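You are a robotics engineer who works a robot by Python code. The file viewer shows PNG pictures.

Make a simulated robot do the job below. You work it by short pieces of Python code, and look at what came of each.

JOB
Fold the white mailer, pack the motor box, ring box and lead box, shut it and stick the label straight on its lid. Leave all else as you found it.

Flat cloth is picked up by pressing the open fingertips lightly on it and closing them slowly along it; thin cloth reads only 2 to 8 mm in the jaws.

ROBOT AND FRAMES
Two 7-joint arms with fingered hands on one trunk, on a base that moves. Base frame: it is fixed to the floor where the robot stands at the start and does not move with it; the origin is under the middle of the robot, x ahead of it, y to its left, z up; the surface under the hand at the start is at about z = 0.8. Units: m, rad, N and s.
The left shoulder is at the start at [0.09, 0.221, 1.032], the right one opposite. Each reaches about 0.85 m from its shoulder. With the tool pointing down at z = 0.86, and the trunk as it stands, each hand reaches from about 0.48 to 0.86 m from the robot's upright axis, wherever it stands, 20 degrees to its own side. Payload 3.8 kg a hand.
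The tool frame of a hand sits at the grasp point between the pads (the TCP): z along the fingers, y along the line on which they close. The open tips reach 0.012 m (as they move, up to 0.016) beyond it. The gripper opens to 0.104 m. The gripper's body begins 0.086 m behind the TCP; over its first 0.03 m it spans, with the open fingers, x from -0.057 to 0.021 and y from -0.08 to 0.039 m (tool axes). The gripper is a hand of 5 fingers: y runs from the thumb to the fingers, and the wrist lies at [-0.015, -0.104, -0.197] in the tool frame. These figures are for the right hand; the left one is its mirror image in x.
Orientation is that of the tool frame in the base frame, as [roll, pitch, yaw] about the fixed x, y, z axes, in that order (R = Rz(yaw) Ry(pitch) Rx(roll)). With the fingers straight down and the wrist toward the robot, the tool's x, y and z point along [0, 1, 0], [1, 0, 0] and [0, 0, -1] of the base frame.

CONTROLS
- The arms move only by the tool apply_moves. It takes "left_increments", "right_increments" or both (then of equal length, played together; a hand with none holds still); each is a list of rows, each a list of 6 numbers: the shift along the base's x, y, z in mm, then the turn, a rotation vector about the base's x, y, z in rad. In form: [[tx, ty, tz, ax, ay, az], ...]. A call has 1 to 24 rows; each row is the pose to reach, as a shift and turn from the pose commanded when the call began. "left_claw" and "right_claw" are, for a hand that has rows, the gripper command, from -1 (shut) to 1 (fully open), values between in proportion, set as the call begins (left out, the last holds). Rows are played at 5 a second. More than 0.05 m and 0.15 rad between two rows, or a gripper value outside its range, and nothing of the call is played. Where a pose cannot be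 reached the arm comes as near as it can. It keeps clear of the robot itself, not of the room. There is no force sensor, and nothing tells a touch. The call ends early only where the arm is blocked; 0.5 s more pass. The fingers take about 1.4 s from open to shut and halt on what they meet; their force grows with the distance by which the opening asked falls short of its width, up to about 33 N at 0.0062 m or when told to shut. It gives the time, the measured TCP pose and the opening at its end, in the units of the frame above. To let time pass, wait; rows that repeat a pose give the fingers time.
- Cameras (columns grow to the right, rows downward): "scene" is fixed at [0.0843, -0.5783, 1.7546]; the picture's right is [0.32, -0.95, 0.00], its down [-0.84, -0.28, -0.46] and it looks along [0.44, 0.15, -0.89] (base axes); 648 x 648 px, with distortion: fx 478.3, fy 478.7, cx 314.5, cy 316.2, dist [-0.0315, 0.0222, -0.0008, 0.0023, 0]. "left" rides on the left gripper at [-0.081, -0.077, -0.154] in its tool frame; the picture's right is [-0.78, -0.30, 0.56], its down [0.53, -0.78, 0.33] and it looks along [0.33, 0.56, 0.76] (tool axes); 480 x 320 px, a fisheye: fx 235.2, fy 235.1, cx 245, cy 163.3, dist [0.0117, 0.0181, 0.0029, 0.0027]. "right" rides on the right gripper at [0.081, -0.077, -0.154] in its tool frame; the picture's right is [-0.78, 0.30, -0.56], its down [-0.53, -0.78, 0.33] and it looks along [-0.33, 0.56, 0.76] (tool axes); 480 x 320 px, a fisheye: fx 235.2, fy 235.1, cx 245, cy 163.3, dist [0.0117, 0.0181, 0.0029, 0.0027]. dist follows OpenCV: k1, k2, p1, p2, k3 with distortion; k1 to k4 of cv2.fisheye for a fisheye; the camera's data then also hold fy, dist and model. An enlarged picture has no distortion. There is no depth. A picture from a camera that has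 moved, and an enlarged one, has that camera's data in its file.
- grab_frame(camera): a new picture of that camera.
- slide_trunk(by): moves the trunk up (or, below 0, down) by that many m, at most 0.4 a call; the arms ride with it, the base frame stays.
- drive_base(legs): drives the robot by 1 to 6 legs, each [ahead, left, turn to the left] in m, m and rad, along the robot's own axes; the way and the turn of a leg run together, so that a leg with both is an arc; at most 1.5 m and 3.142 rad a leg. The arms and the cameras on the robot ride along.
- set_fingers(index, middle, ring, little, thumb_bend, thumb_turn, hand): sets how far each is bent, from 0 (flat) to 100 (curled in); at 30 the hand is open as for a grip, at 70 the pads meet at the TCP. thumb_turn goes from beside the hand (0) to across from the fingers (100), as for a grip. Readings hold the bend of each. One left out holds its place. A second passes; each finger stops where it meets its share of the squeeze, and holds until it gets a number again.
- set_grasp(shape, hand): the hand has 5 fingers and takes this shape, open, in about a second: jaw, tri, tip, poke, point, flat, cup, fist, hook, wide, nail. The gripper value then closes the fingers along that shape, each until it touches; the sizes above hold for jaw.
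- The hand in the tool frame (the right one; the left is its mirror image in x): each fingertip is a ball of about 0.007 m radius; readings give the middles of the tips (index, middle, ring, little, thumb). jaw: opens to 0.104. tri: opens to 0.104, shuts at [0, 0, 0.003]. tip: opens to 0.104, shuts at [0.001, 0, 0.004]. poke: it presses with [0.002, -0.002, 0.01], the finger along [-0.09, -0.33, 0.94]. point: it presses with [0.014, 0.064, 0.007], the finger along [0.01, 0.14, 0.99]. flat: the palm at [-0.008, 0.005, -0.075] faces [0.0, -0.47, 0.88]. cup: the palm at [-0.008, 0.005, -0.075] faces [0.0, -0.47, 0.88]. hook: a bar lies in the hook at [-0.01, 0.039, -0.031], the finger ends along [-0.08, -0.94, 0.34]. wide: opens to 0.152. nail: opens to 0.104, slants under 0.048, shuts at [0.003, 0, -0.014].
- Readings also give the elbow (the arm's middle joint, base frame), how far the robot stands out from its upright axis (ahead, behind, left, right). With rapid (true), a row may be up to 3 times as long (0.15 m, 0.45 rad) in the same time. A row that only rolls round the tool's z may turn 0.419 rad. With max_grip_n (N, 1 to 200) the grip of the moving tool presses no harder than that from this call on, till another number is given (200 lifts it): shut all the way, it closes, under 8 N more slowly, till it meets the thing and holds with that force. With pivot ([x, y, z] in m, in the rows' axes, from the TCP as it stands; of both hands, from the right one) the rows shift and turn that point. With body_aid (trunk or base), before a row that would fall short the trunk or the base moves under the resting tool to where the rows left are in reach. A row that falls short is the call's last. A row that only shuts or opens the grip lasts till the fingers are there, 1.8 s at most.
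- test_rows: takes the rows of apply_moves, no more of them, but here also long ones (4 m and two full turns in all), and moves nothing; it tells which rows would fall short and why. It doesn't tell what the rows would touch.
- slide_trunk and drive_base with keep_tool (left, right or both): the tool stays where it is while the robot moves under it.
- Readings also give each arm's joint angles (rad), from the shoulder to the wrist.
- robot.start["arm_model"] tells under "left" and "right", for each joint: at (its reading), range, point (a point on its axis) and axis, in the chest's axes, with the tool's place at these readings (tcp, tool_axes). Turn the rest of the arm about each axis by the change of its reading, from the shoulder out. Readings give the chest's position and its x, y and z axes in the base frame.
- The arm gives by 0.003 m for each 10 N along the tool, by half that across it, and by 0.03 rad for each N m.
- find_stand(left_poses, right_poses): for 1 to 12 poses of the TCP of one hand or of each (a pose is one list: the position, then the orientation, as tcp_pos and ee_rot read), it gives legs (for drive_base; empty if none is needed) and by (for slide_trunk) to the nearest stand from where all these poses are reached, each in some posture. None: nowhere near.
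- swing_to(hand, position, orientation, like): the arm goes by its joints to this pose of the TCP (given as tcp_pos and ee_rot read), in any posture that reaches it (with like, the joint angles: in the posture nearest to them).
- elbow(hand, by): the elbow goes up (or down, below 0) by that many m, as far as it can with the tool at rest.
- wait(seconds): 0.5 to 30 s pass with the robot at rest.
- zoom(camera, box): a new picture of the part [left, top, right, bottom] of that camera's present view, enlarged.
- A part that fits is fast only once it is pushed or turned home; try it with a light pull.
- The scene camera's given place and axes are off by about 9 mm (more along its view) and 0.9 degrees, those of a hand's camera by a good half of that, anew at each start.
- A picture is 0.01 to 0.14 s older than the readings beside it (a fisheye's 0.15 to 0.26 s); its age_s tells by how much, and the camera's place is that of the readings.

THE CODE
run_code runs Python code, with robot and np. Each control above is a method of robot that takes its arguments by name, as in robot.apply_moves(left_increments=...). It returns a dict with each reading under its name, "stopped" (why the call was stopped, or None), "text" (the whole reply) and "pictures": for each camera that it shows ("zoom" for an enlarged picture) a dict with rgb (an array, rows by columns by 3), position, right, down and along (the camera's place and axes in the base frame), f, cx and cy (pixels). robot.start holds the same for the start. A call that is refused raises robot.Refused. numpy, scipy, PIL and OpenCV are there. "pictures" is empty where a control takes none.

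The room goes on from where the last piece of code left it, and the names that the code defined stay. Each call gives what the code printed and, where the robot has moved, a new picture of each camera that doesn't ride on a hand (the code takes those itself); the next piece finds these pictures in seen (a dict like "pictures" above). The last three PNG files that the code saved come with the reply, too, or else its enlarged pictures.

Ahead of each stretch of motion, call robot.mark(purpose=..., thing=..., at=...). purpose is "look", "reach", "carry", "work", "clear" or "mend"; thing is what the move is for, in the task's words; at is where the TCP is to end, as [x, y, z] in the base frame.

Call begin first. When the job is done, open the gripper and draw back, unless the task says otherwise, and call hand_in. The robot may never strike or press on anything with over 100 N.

Request:
begin()

```text
The code runs in /workdir/runs/start0.
clock: 0.0
left_tcp_pos: [0.5646, -0.0168, 1.0377]
left_ee_rot: [3.14, 0.001, 1.571]
left_gripper_width: 0.1037
left_shape: jaw
left_bend: [30.0, 30.0, 30.0, 30.0, 30.0, 97.0]
left_fingertips: [[-0.0059, 0.0577, 0.0029], [0.0115, 0.0584, 0.0042], [0.0281, 0.0606, -0.0004], [0.0427, 0.0578, -0.0191], [-0.0009, -0.0587, 0.002]]
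left_joint angles: [1.777, 0.141, -0.86, 1.585, 0.766, -2.011, 0.983]
left_elbow: [0.3827, 0.242, 1.028]
right_tcp_pos: [0.3522, -0.4644, 0.9975]
right_ee_rot: [-3.14, -0.001, 1.571]
right_gripper_width: 0.1035
right_shape: jaw
right_bend: [30.0, 30.0, 30.0, 30.0, 30.0, 97.0]
right_fingertips: [[0.0063, 0.0577, 0.0028], [-0.0104, 0.0589, 0.0043], [-0.0284, 0.0593, 0.0004], [-0.0432, 0.0572, -0.0183], [0.0003, -0.0591, 0.0021]]
right_joint angles: [1.323, 2.421, -0.803, 2.173, 2.166, -1.004, -0.086]
right_elbow: [-0.0753, -0.43, 1.1531]
trunk travel left (down, up): [-0.125, 0.331]
robot x, y, heading: [-0.0031, -0.0003, -0.001]
stands out: [0.641, 0.316, 0.31, 0.526]
chest position: [0.0528, 0.002, 1.0425]
chest axes: [[0.9593, 0.0, -0.2825], [0.0, 1.0, 0.0001], [0.2825, -0.0001, 0.9593]]
at 0 s; pictures: scene
```

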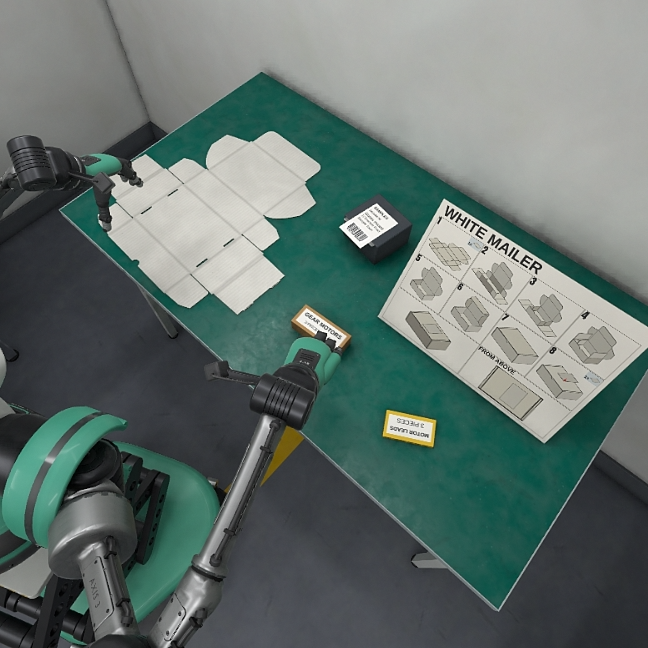

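```python
import numpy as np
from PIL import Image
print(robot.start.keys())
def save(p,name): Image.fromarray(p['rgb']).save(name)
z=robot.zoom(camera='scene',box=[370,185,648,463]); save(z['pictures']['zoom'],'card.png'); print({k:v for k,v in z['pictures']['zoom'].items() if k!='rgb'}, z['pictures']['zoom']['rgb'].shape)
z=robot.zoom(camera='scene',box=[90,100,330,340]); save(z['pictures']['zoom'],'flat.png'); zflat=z['pictures']['zoom']
z=robot.zoom(camera='scene',box=[260,180,460,460]); save(z['pictures']['zoom'],'mid.png')
print(robot.start['arm_model'])
```

```text
dict_keys(['stopped', 'text', 'clock', 'left_tcp_pos', 'left_ee_rot', 'left_gripper_width', 'left_shape', 'left_bend', 'left_fingertips', 'left_joint angles', 'left_elbow', 'right_tcp_pos', 'right_ee_rot', 'right_gripper_width', 'right_shape', 'right_bend', 'right_fingertips', 'right_joint angles', 'right_elbow', 'trunk travel left (down, up)', 'robot x, y, heading', 'stands out', 'chest position', 'chest axes', 'pictures', 'arm_model'])
{'position': array([ 0.0843, -0.5783,  1.7546]), 'right': array([ 0.3207, -0.9472,  0.    ]), 'down': array([-0.8399, -0.2843, -0.4622]), 'along': array([ 0.4378,  0.1482, -0.8868]), 'f': 1106.5, 'cx': -128.5, 'cy': 305.1, 'age_s': 0.029} (648, 648, 3)
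{'left': {'at': [1.77622, 0.14102, -0.86132, 1.58441, 0.76672, -2.0101, 0.98279], 'range': [[-1.15192, 2.96706], [-0.40143, 2.56563], [-2.56563, 2.56563], [0.03491, 2.51327], [-2.86234, 2.86234], [-2.00713, 2.00713], [-3.00197, 3.00197]], 'point': [[0.0397, 0.1522, 0.0002], [0.0397, 0.2212, 0.0002], [0.1246, 0.2335, 0.0179], [0.3219, 0.24, 0.0787], [0.3461, 0.1648, 0.1539], [0.3368, -0.0031, 0.3003], [0.3809, -0.0031, 0.2676]], 'axis': [[0.0, -1.0, 0.0001], [-0.2042, 0.0001, 0.9789], [-0.9692, -0.1405, -0.2021], [0.2445, -0.6451, -0.724], [0.0419, 0.753, -0.6567], [-0.4961, -0.5549, -0.6679], [-0.8028, 0.0, 0.5963]], 'slides': [False, False, False, False, False, False, False], 'tcp': [0.4926, -0.0181, 0.1406], 'tool_axes': [[-0.0001, 1.0, -0.0001], [0.9593, 0.0001, 0.2823], [0.2823, -0.0001, -0.9593]]}, 'right': {'at': [1.32261, 2.4199, -0.80355, 2.17259, 2.1663, -1.00339, -0.08482], 'range': [[-1.15192, 2.96706], [-0.40143, 2.56563], [-2.56563, 2.56563], [0.03491, 2.51327], [-2.86234, 2.86234], [-2.00713, 2.00713], [-3.00197, 3.00197]], 'point': [[0.0397, -0.152, 0.0002], [0.0397, -0.221, 0.0002], [-0.0241, -0.2789, 0.0164], [-0.1542, -0.4299, 0.0705], [-0.0635, -0.4625, 0.1215], [0.1444, -0.4785, 0.2005], [0.1886, -0.4785, 0.1677]], 'axis': [[0.0, -1.0, 0.0001], [-0.2453, -0.0001, -0.9694], [-0.7278, -0.6606, 0.1842], [-0.268, 0.5213, 0.8102], [0.9324, -0.0715, 0.3544], [-0.0505, -0.9964, -0.068], [0.8029, -0.0001, -0.5961]], 'slides': [False, False, False, False, False, False, False], 'tcp': [0.3003, -0.4635, 0.0408], 'tool_axes': [[0.0001, 1.0, 0.0], [0.9593, -0.0001, 0.2825], [0.2825, 0.0, -0.9593]]}}
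at 0 s; pictures: card.png, flat.png, mid.png
```

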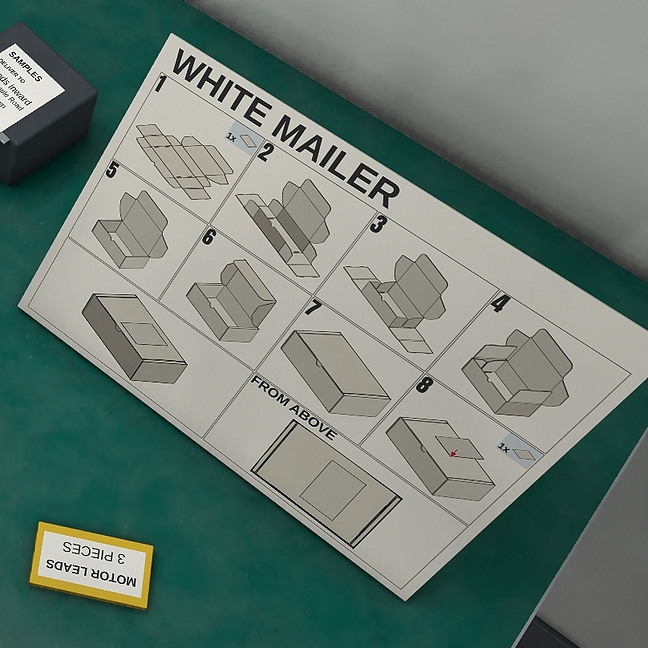

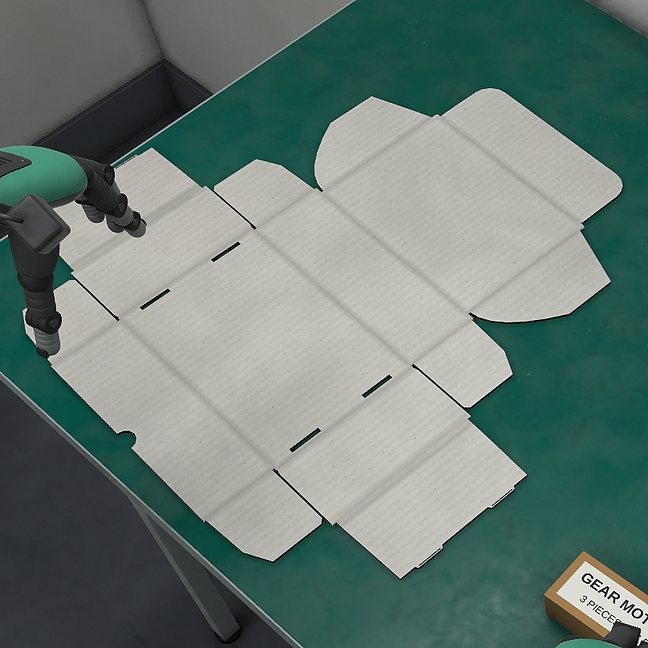

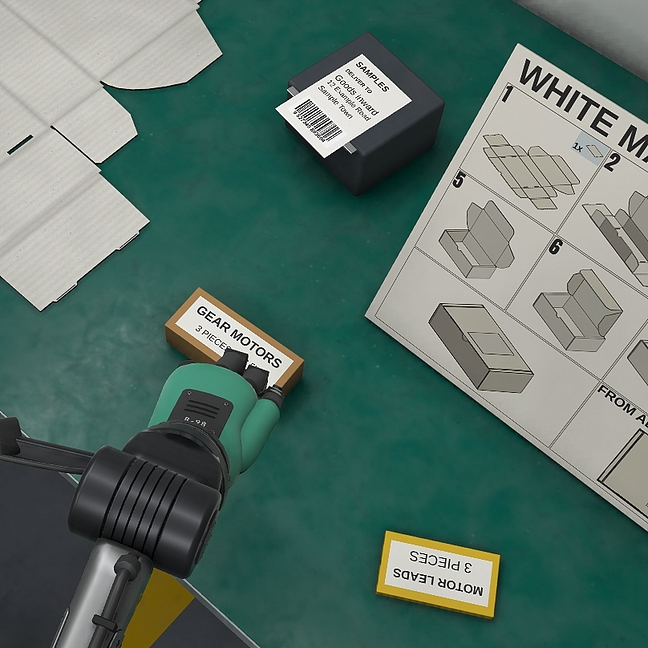

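```python
z=robot.zoom(camera='scene',box=[400,205,530,335]); save(z['pictures']['zoom'],'card1.png')
z=robot.zoom(camera='scene',box=[500,270,630,400]); save(z['pictures']['zoom'],'card2.png')
z=robot.zoom(camera='scene',box=[460,310,600,450]); save(z['pictures']['zoom'],'card3.png')
```

```text
at 0 s; pictures: card1.png, card2.png, card3.png
```

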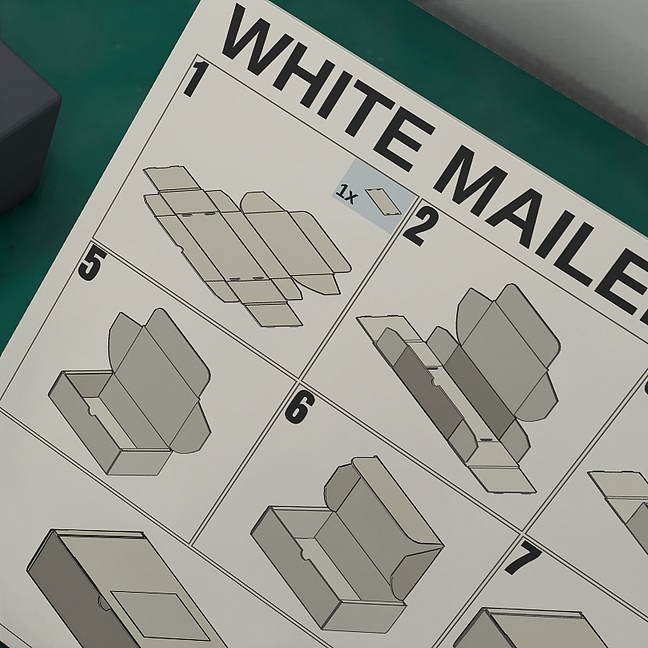

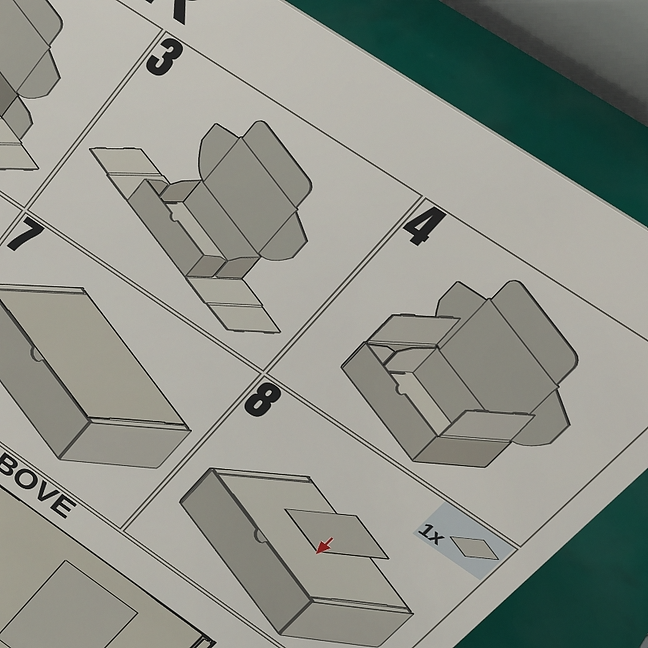

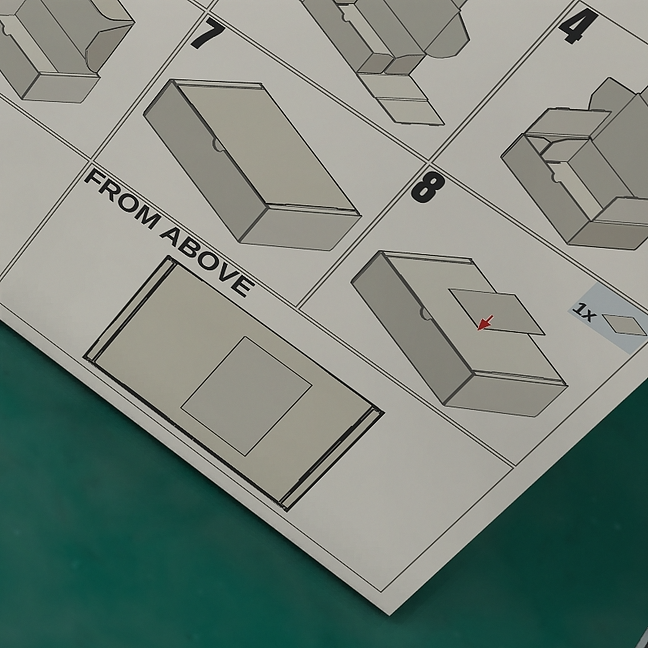

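```python
def up(p,name,s=2): Image.fromarray(p['rgb']).resize((p['rgb'].shape[1]*s,p['rgb'].shape[0]*s),Image.LANCZOS).save(name)
L0=robot.grab_frame(camera='left')['pictures']['left']; R0=robot.grab_frame(camera='right')['pictures']['right']; S0=robot.grab_frame(camera='scene')['pictures']['scene']
up(L0,'l.png'); up(R0,'r.png'); up(S0,'s.png')
for p in (L0,R0,S0): print({k:v for k,v in p.items() if k!='rgb'})
```

```text
{'position': array([ 0.4875, -0.0999,  1.193 ]), 'right': array([-0.296 , -0.7754, -0.5579]), 'down': array([-0.777 ,  0.5352, -0.3314]), 'along': array([ 0.5555,  0.3353, -0.7609]), 'f': 235.2, 'cx': 245.0, 'cy': 163.3, 'fy': 235.1, 'dist': array([0.0117, 0.0181, 0.0029, 0.0027]), 'model': 'fisheye', 'age_s': 0.207}
{'position': array([ 0.2744, -0.3825,  1.151 ]), 'right': array([ 0.2955, -0.7766,  0.5564]), 'down': array([-0.7779, -0.5337, -0.3317]), 'along': array([ 0.5546, -0.3348, -0.7618]), 'f': 235.2, 'cx': 245.0, 'cy': 163.3, 'fy': 235.1, 'dist': array([0.0117, 0.0181, 0.0029, 0.0027]), 'model': 'fisheye', 'age_s': 0.222}
{'position': array([ 0.0843, -0.5783,  1.7546]), 'right': array([ 0.3207, -0.9472,  0.    ]), 'down': array([-0.8399, -0.2843, -0.4622]), 'along': array([ 0.4378,  0.1482, -0.8868]), 'f': 478.3, 'cx': 314.5, 'cy': 316.2, 'fy': 478.7, 'dist': array([-0.0315,  0.0222, -0.0008,  0.0023,  0.    ]), 'model': 'radial', 'age_s': 0.029}
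at 0 s; pictures: l.png, r.png, s.png
```

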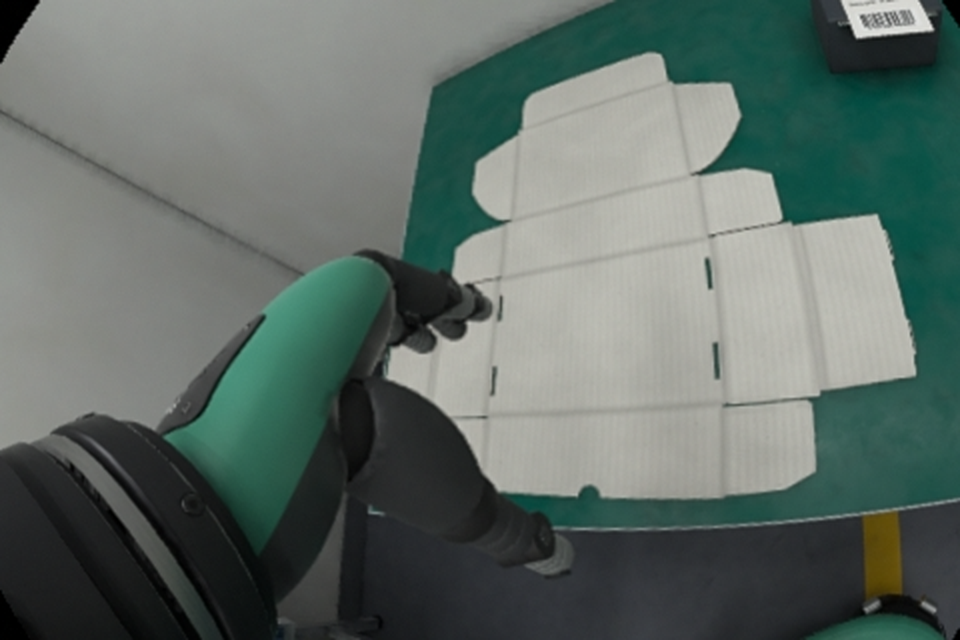

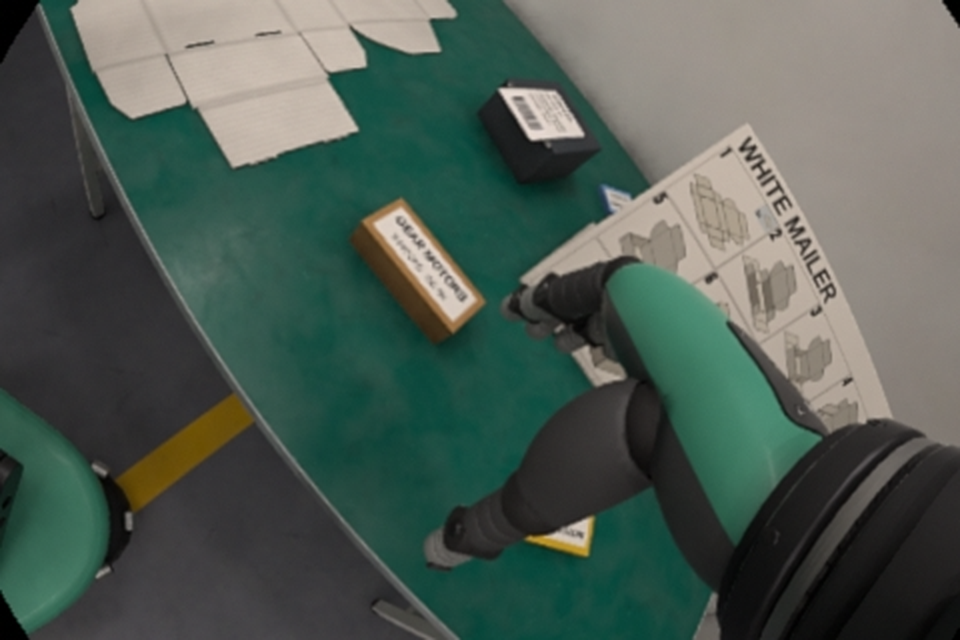

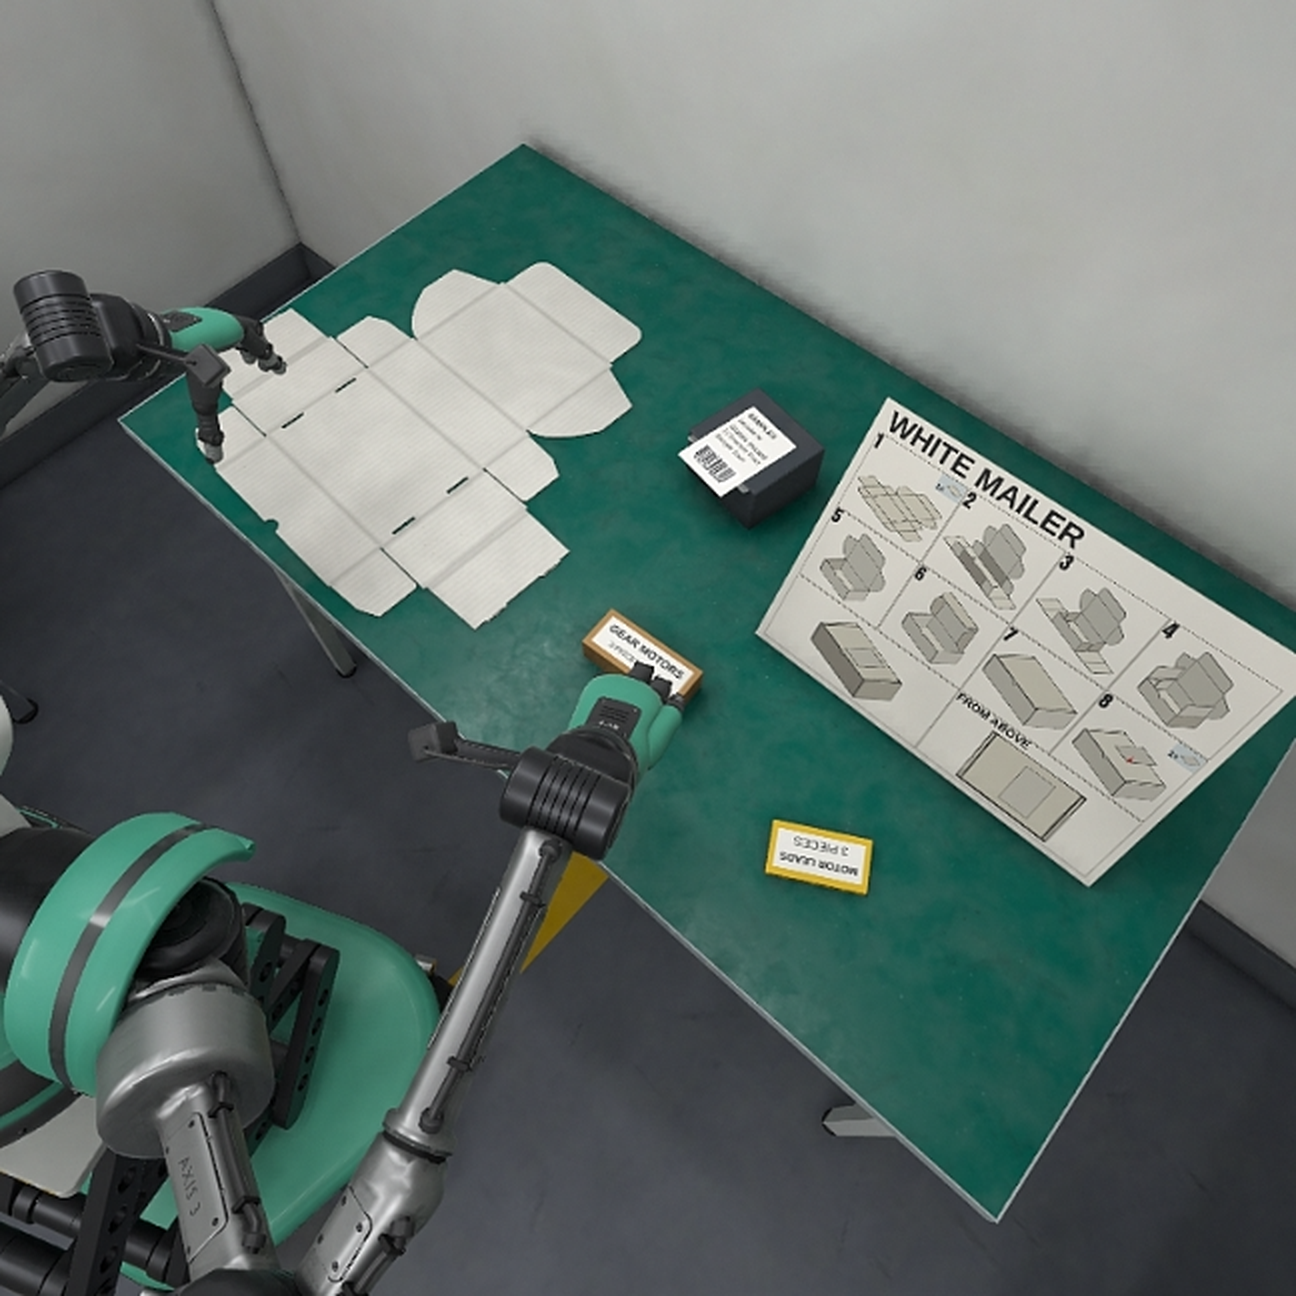

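```python
import cv2
from scipy.spatial.transform import Rotation as Rot
from PIL import ImageDraw
def camR(p): return np.stack([p['right'],p['down'],p['along']])
def proj(p,X):
    X=np.asarray(X,float); sh=X.shape[:-1]; X=X.reshape(-1,3)
    c=(X-p['position'])@camR(p).T
    f=p['f']; fy=p.get('fy',f)
    if p.get('model')=='fisheye':
        r=np.hypot(c[:,0],c[:,1]); th=np.arctan2(r,c[:,2]); k=p['dist']
        td=th*(1+k[0]*th**2+k[1]*th**4+k[2]*th**6+k[3]*th**8)
        x=td*c[:,0]/np.maximum(r,1e-9); y=td*c[:,1]/np.maximum(r,1e-9)
    else:
        x=c[:,0]/c[:,2]; y=c[:,1]/c[:,2]
        if 'dist' in p and p['dist'] is not None:
            k1,k2,p1,p2,k3=p['dist']; r2=x*x+y*y; g=1+k1*r2+k2*r2**2+k3*r2**3
            x,y=x*g+2*p1*x*y+p2*(r2+2*x*x), y*g+p1*(r2+2*y*y)+2*p2*x*y
    return np.stack([f*x+p['cx'],fy*y+p['cy']],-1).reshape(sh+(2,))
def ray(p,uv):
    uv=np.asarray(uv,float).reshape(-1,1,2); f=p['f']; fy=p.get('fy',f)
    K=np.array([[f,0,p['cx']],[0,fy,p['cy']],[0,0,1.]])
    if p.get('model')=='fisheye':
        xd=(uv[:,0,0]-p['cx'])/f; yd=(uv[:,0,1]-p['cy'])/fy; td=np.hypot(xd,yd); th=td.copy(); k=p['dist']
        for _ in range(30): th=td/(1+k[0]*th**2+k[1]*th**4+k[2]*th**6+k[3]*th**8)
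        d=np.stack([np.sin(th)*xd/np.maximum(td,1e-9),np.sin(th)*yd/np.maximum(td,1e-9),np.cos(th)],-1)
    else:
        n=cv2.undistortPoints(uv,K,np.asarray(p['dist']) if 'dist' in p else None)[:,0]
        d=np.c_[n,np.ones(len(n))]; d/=np.linalg.norm(d,axis=1)[:,None]
    return d@camR(p)
def onz(p,uv,z):
    d=ray(p,uv); t=(z-p['position'][2])/d[:,2]; return p['position']+d*t[:,None]
def tri(obs):
    A=np.zeros((3,3)); b=np.zeros(3)
    for p,uv in obs:
        d=ray(p,uv)[0]; M=np.eye(3)-np.outer(d,d); A+=M; b+=M@p['position']
    X=np.linalg.solve(A,b)
    return X,[np.round(proj(p,X)-uv,1) for p,uv in obs]
def ortho(p,z,x0,x1,y0,y1,res=0.001,grid=0.05,name=None):
    xs=np.arange(x1,x0,-res); ys=np.arange(y1,y0,-res)
    XX,YY=np.meshgrid(xs,ys,indexing='ij'); P=np.stack([XX,YY,np.full_like(XX,z)],-1)
    uv=proj(p,P).astype(np.float32)
    im=cv2.remap(p['rgb'],uv[...,0],uv[...,1],cv2.INTER_CUBIC)
    I=Image.fromarray(im)
    if grid:
        d=ImageDraw.Draw(I,'RGBA')
        for x in np.arange(np.ceil(x0/grid)*grid,x1,grid):
            r=(x1-x)/res; d.line([(0,r),(I.width,r)],fill=(255,0,0,70)); d.text((2,r),f'{x:.2f}',fill=(255,255,0,255))
        for y in np.arange(np.ceil(y0/grid)*grid,y1,grid):
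            c=(y1-y)/res; d.line([(c,0),(c,I.height)],fill=(255,0,0,70)); d.text((c+2,2),f'{y:.2f}',fill=(255,255,0,255))
    if name: I.save(name)
    return I
ortho(zflat,0.8,0.4,1.1,-0.3,0.45,res=0.00075,name='a.png')
ortho(L0,0.8,0.4,1.1,-0.3,0.45,res=0.00075,name='b.png')
ortho(S0,0.8,0.2,1.3,-1.2,0.5,res=0.0015,grid=0.1,name='c.png')
```

```text
at 0 s; pictures: a.png, b.png, c.png
```

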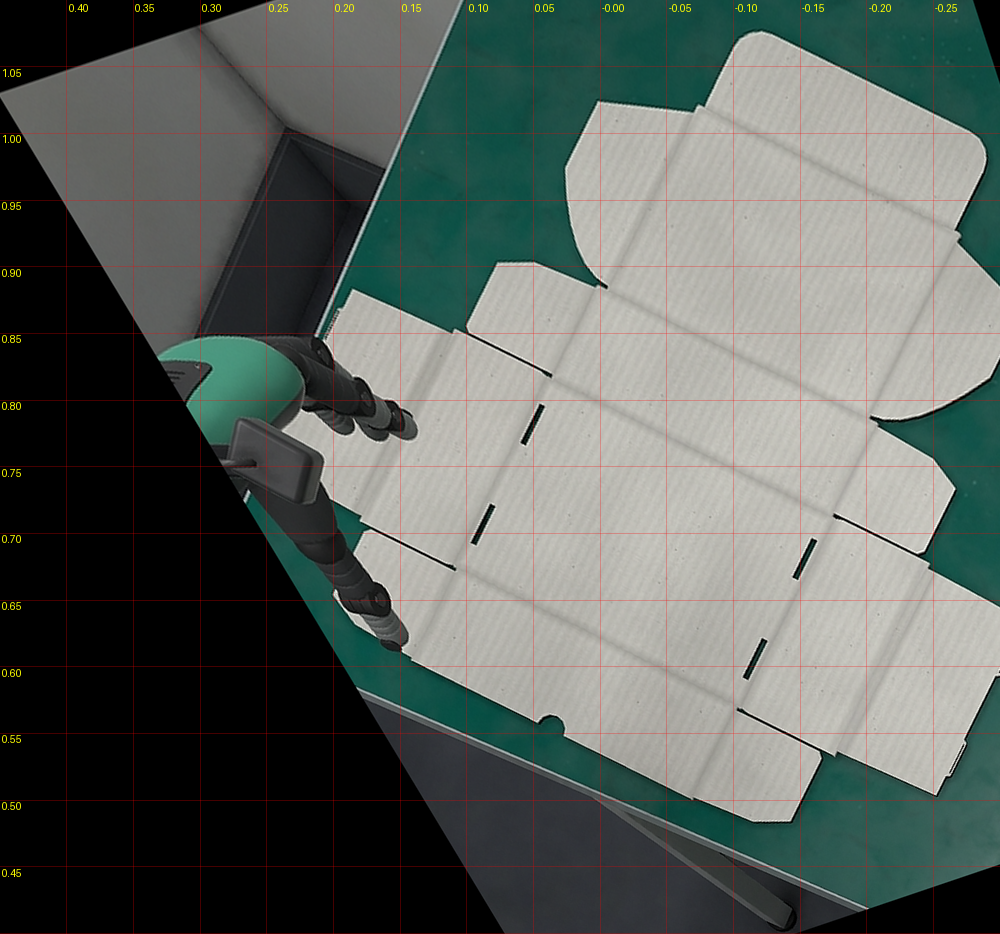

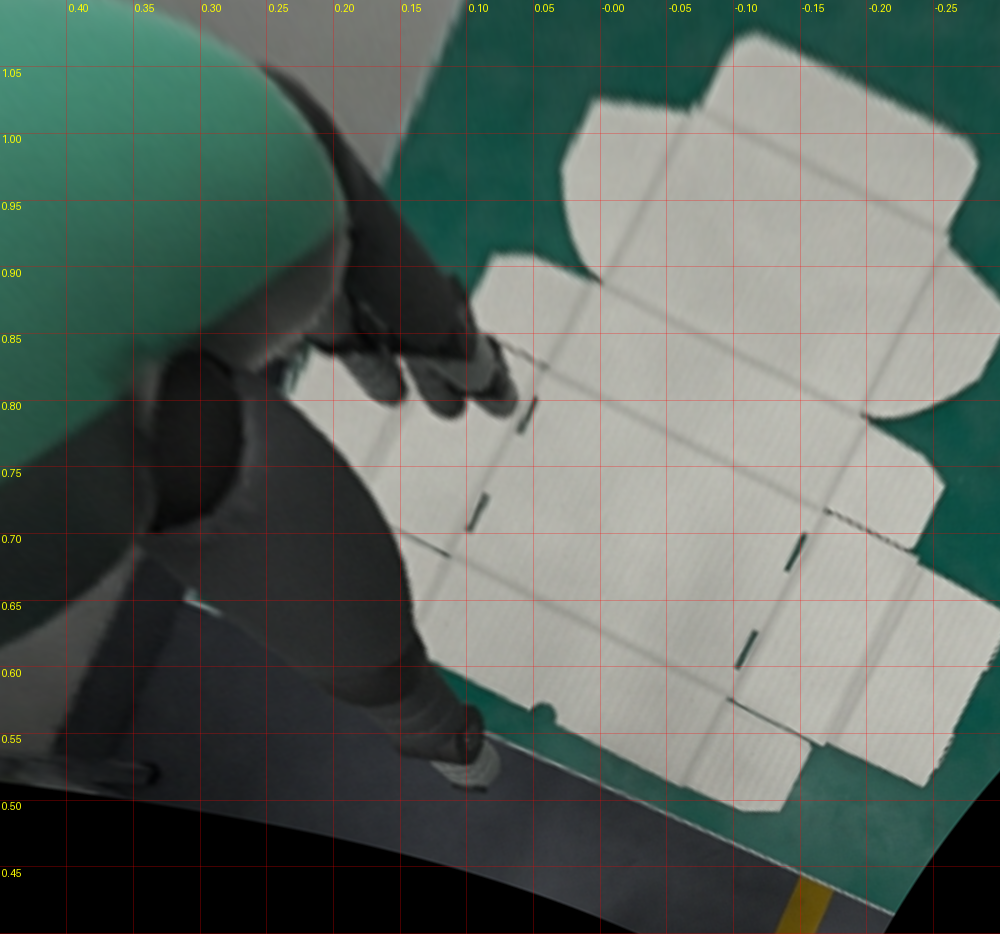

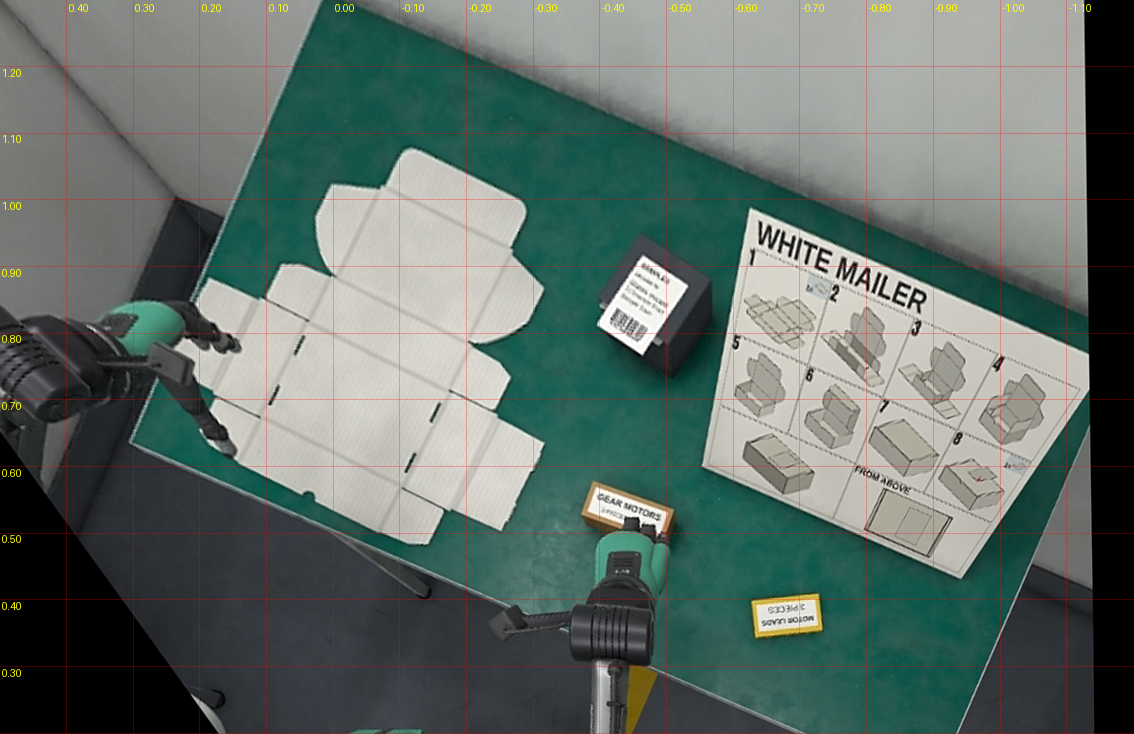

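```python
def Z(cam,box,name=None):
    p=robot.zoom(camera=cam,box=[int(b) for b in box])['pictures']['zoom']
    if name: save(p,name)
    return p
zA=Z('scene',[185,215,293,323],'a.png')
zB=Z('scene',[110,205,218,313],'b.png')
zC=Z('scene',[220,125,328,233],'c.png')
```

```text
at 0 s; pictures: a.png, b.png, c.png
```

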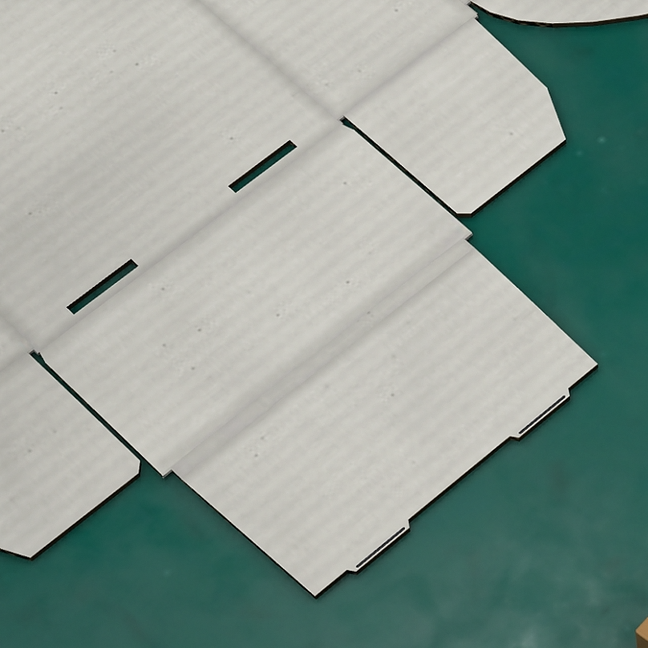

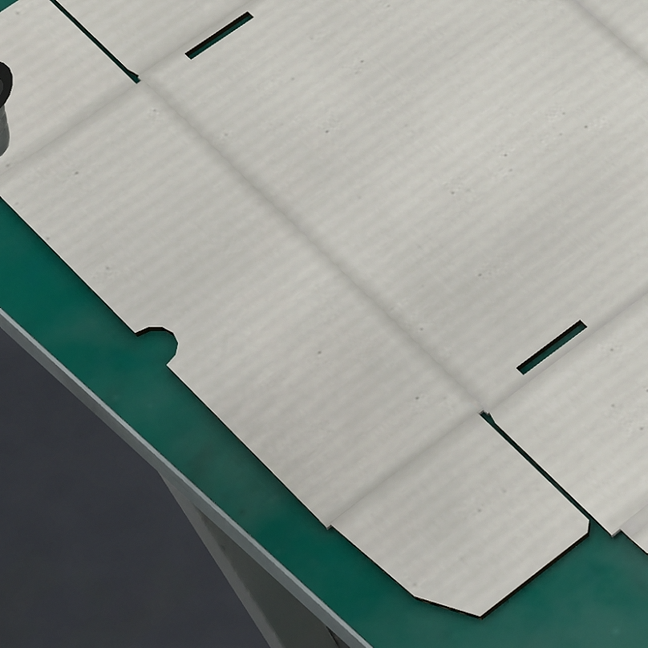

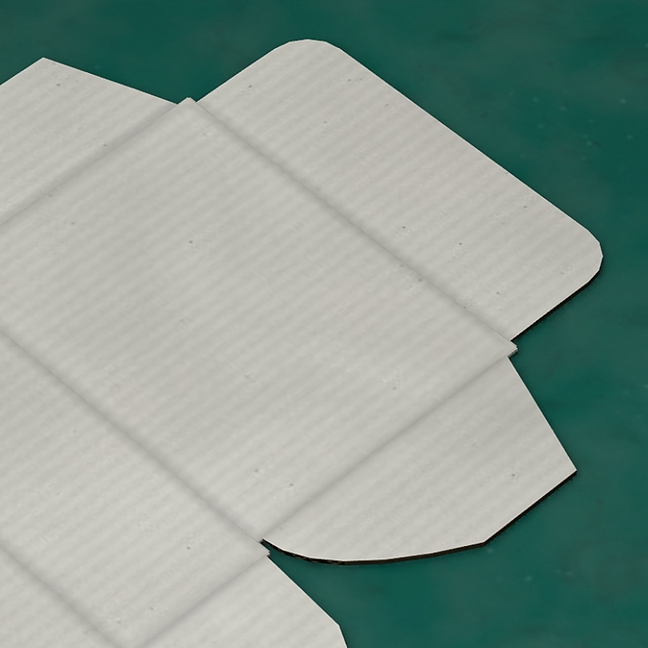

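```python
zD=Z('scene',[110,125,218,233],'a.png')
zE=Z('scene',[320,175,428,283],'b.png')
zF=Z('right',[230,25,350,145],'c.png')
```

```text
at 0 s; pictures: a.png, b.png, c.png
```

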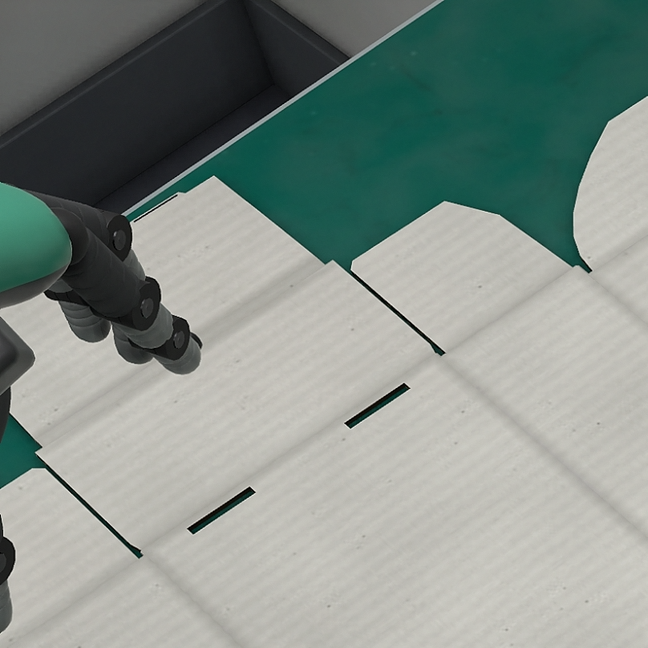

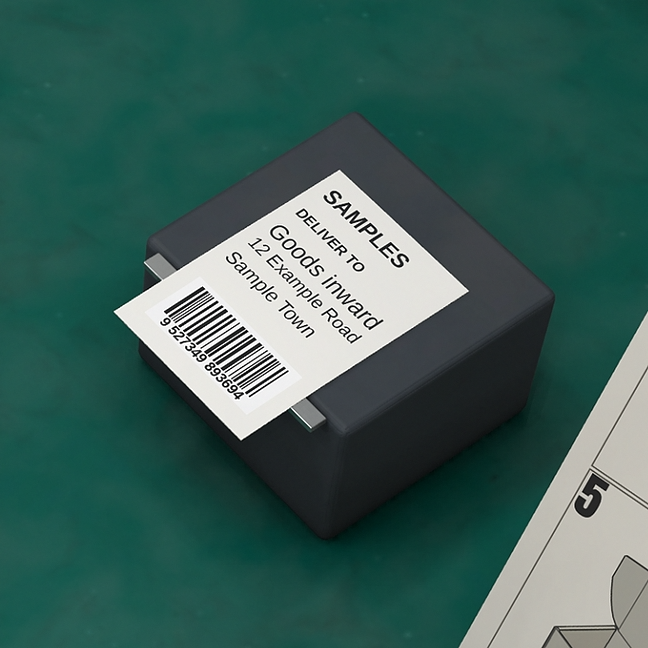

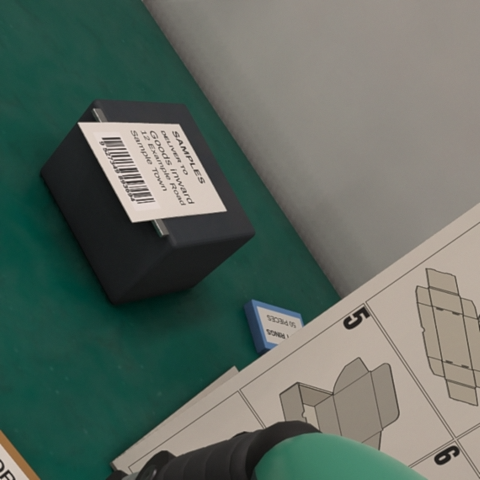

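```python
def Rz(a): return Rot.from_euler('z',a).as_matrix()
def tiles(cam,box,size):
    out=[]
    l,t,r,b=box; 
    sx,sy=size
    nx=max(1,int(np.ceil((r-l-sx)/(sx*0.85)))+1); ny=max(1,int(np.ceil((b-t-sy)/(sy*0.85)))+1)
    for x in np.linspace(l,r-sx,nx):
        for y in np.linspace(t,b-sy,ny):
            out.append(Z(cam,[x,y,int(x)+sx,int(y)+sy]))
    return out
TS=tiles('scene',[100,120,330,325],(108,108))
TL=tiles('left',[185,15,470,265],(80,80))
TR=tiles('right',[25,0,240,95],(80,80))
print(len(TS),len(TL),len(TR)); print({k:v for k,v in TL[3].items() if k!='rgb'},TL[3]['rgb'].shape)
def mosaic(T,org,ang,z,u0,u1,v0,v1,res):
    us=np.arange(u1,u0,-res); vs=np.arange(v1,v0,-res)
    U,V=np.meshgrid(us,vs,indexing='ij'); c,s=np.cos(ang),np.sin(ang)
    P=np.stack([org[0]+c*U-s*V,org[1]+s*U+c*V,np.full_like(U,z)],-1)
    out=np.zeros(U.shape+(3,),np.uint8); best=np.zeros(U.shape)
    for p in T:
        uv=proj(p,P).astype(np.float32); h,w=p['rgb'].shape[:2]
        m=np.minimum(np.minimum(uv[...,0],w-1-uv[...,0]),np.minimum(uv[...,1],h-1-uv[...,1]))
        m[((P-p['position'])@p['along'])<=0]=-1
        im=cv2.remap(p['rgb'],uv[...,0],uv[...,1],cv2.INTER_LINEAR)
        k=m>best; out[k]=im[k]; best[k]=m[k]
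    return out
org0=np.array([0.693,-0.034]); ang0=np.radians(-26.5)
MS=mosaic(TS,org0,ang0,0.803,-0.2,0.42,-0.31,0.31,0.0005)
ML=mosaic(TL,org0,ang0,0.803,-0.2,0.42,-0.31,0.31,0.0005)
MR=mosaic(TR,org0,ang0,0.803,-0.2,0.42,-0.31,0.31,0.0005)
for m,n in ((MS,'a.png'),(ML,'b.png'),(MR,'c.png')): Image.fromarray(m).save(n)
```

```text
9 20 6
{'position': array([ 0.4875, -0.0999,  1.193 ]), 'right': array([-0.296 , -0.7754, -0.5579]), 'down': array([-0.777 ,  0.5352, -0.3314]), 'along': array([ 0.5555,  0.3353, -0.7609]), 'f': 1270.0, 'cx': 358.6, 'cy': -118.0, 'age_s': 0.207} (480, 480, 3)
at 0 s; pictures: a.png, b.png, c.png
```

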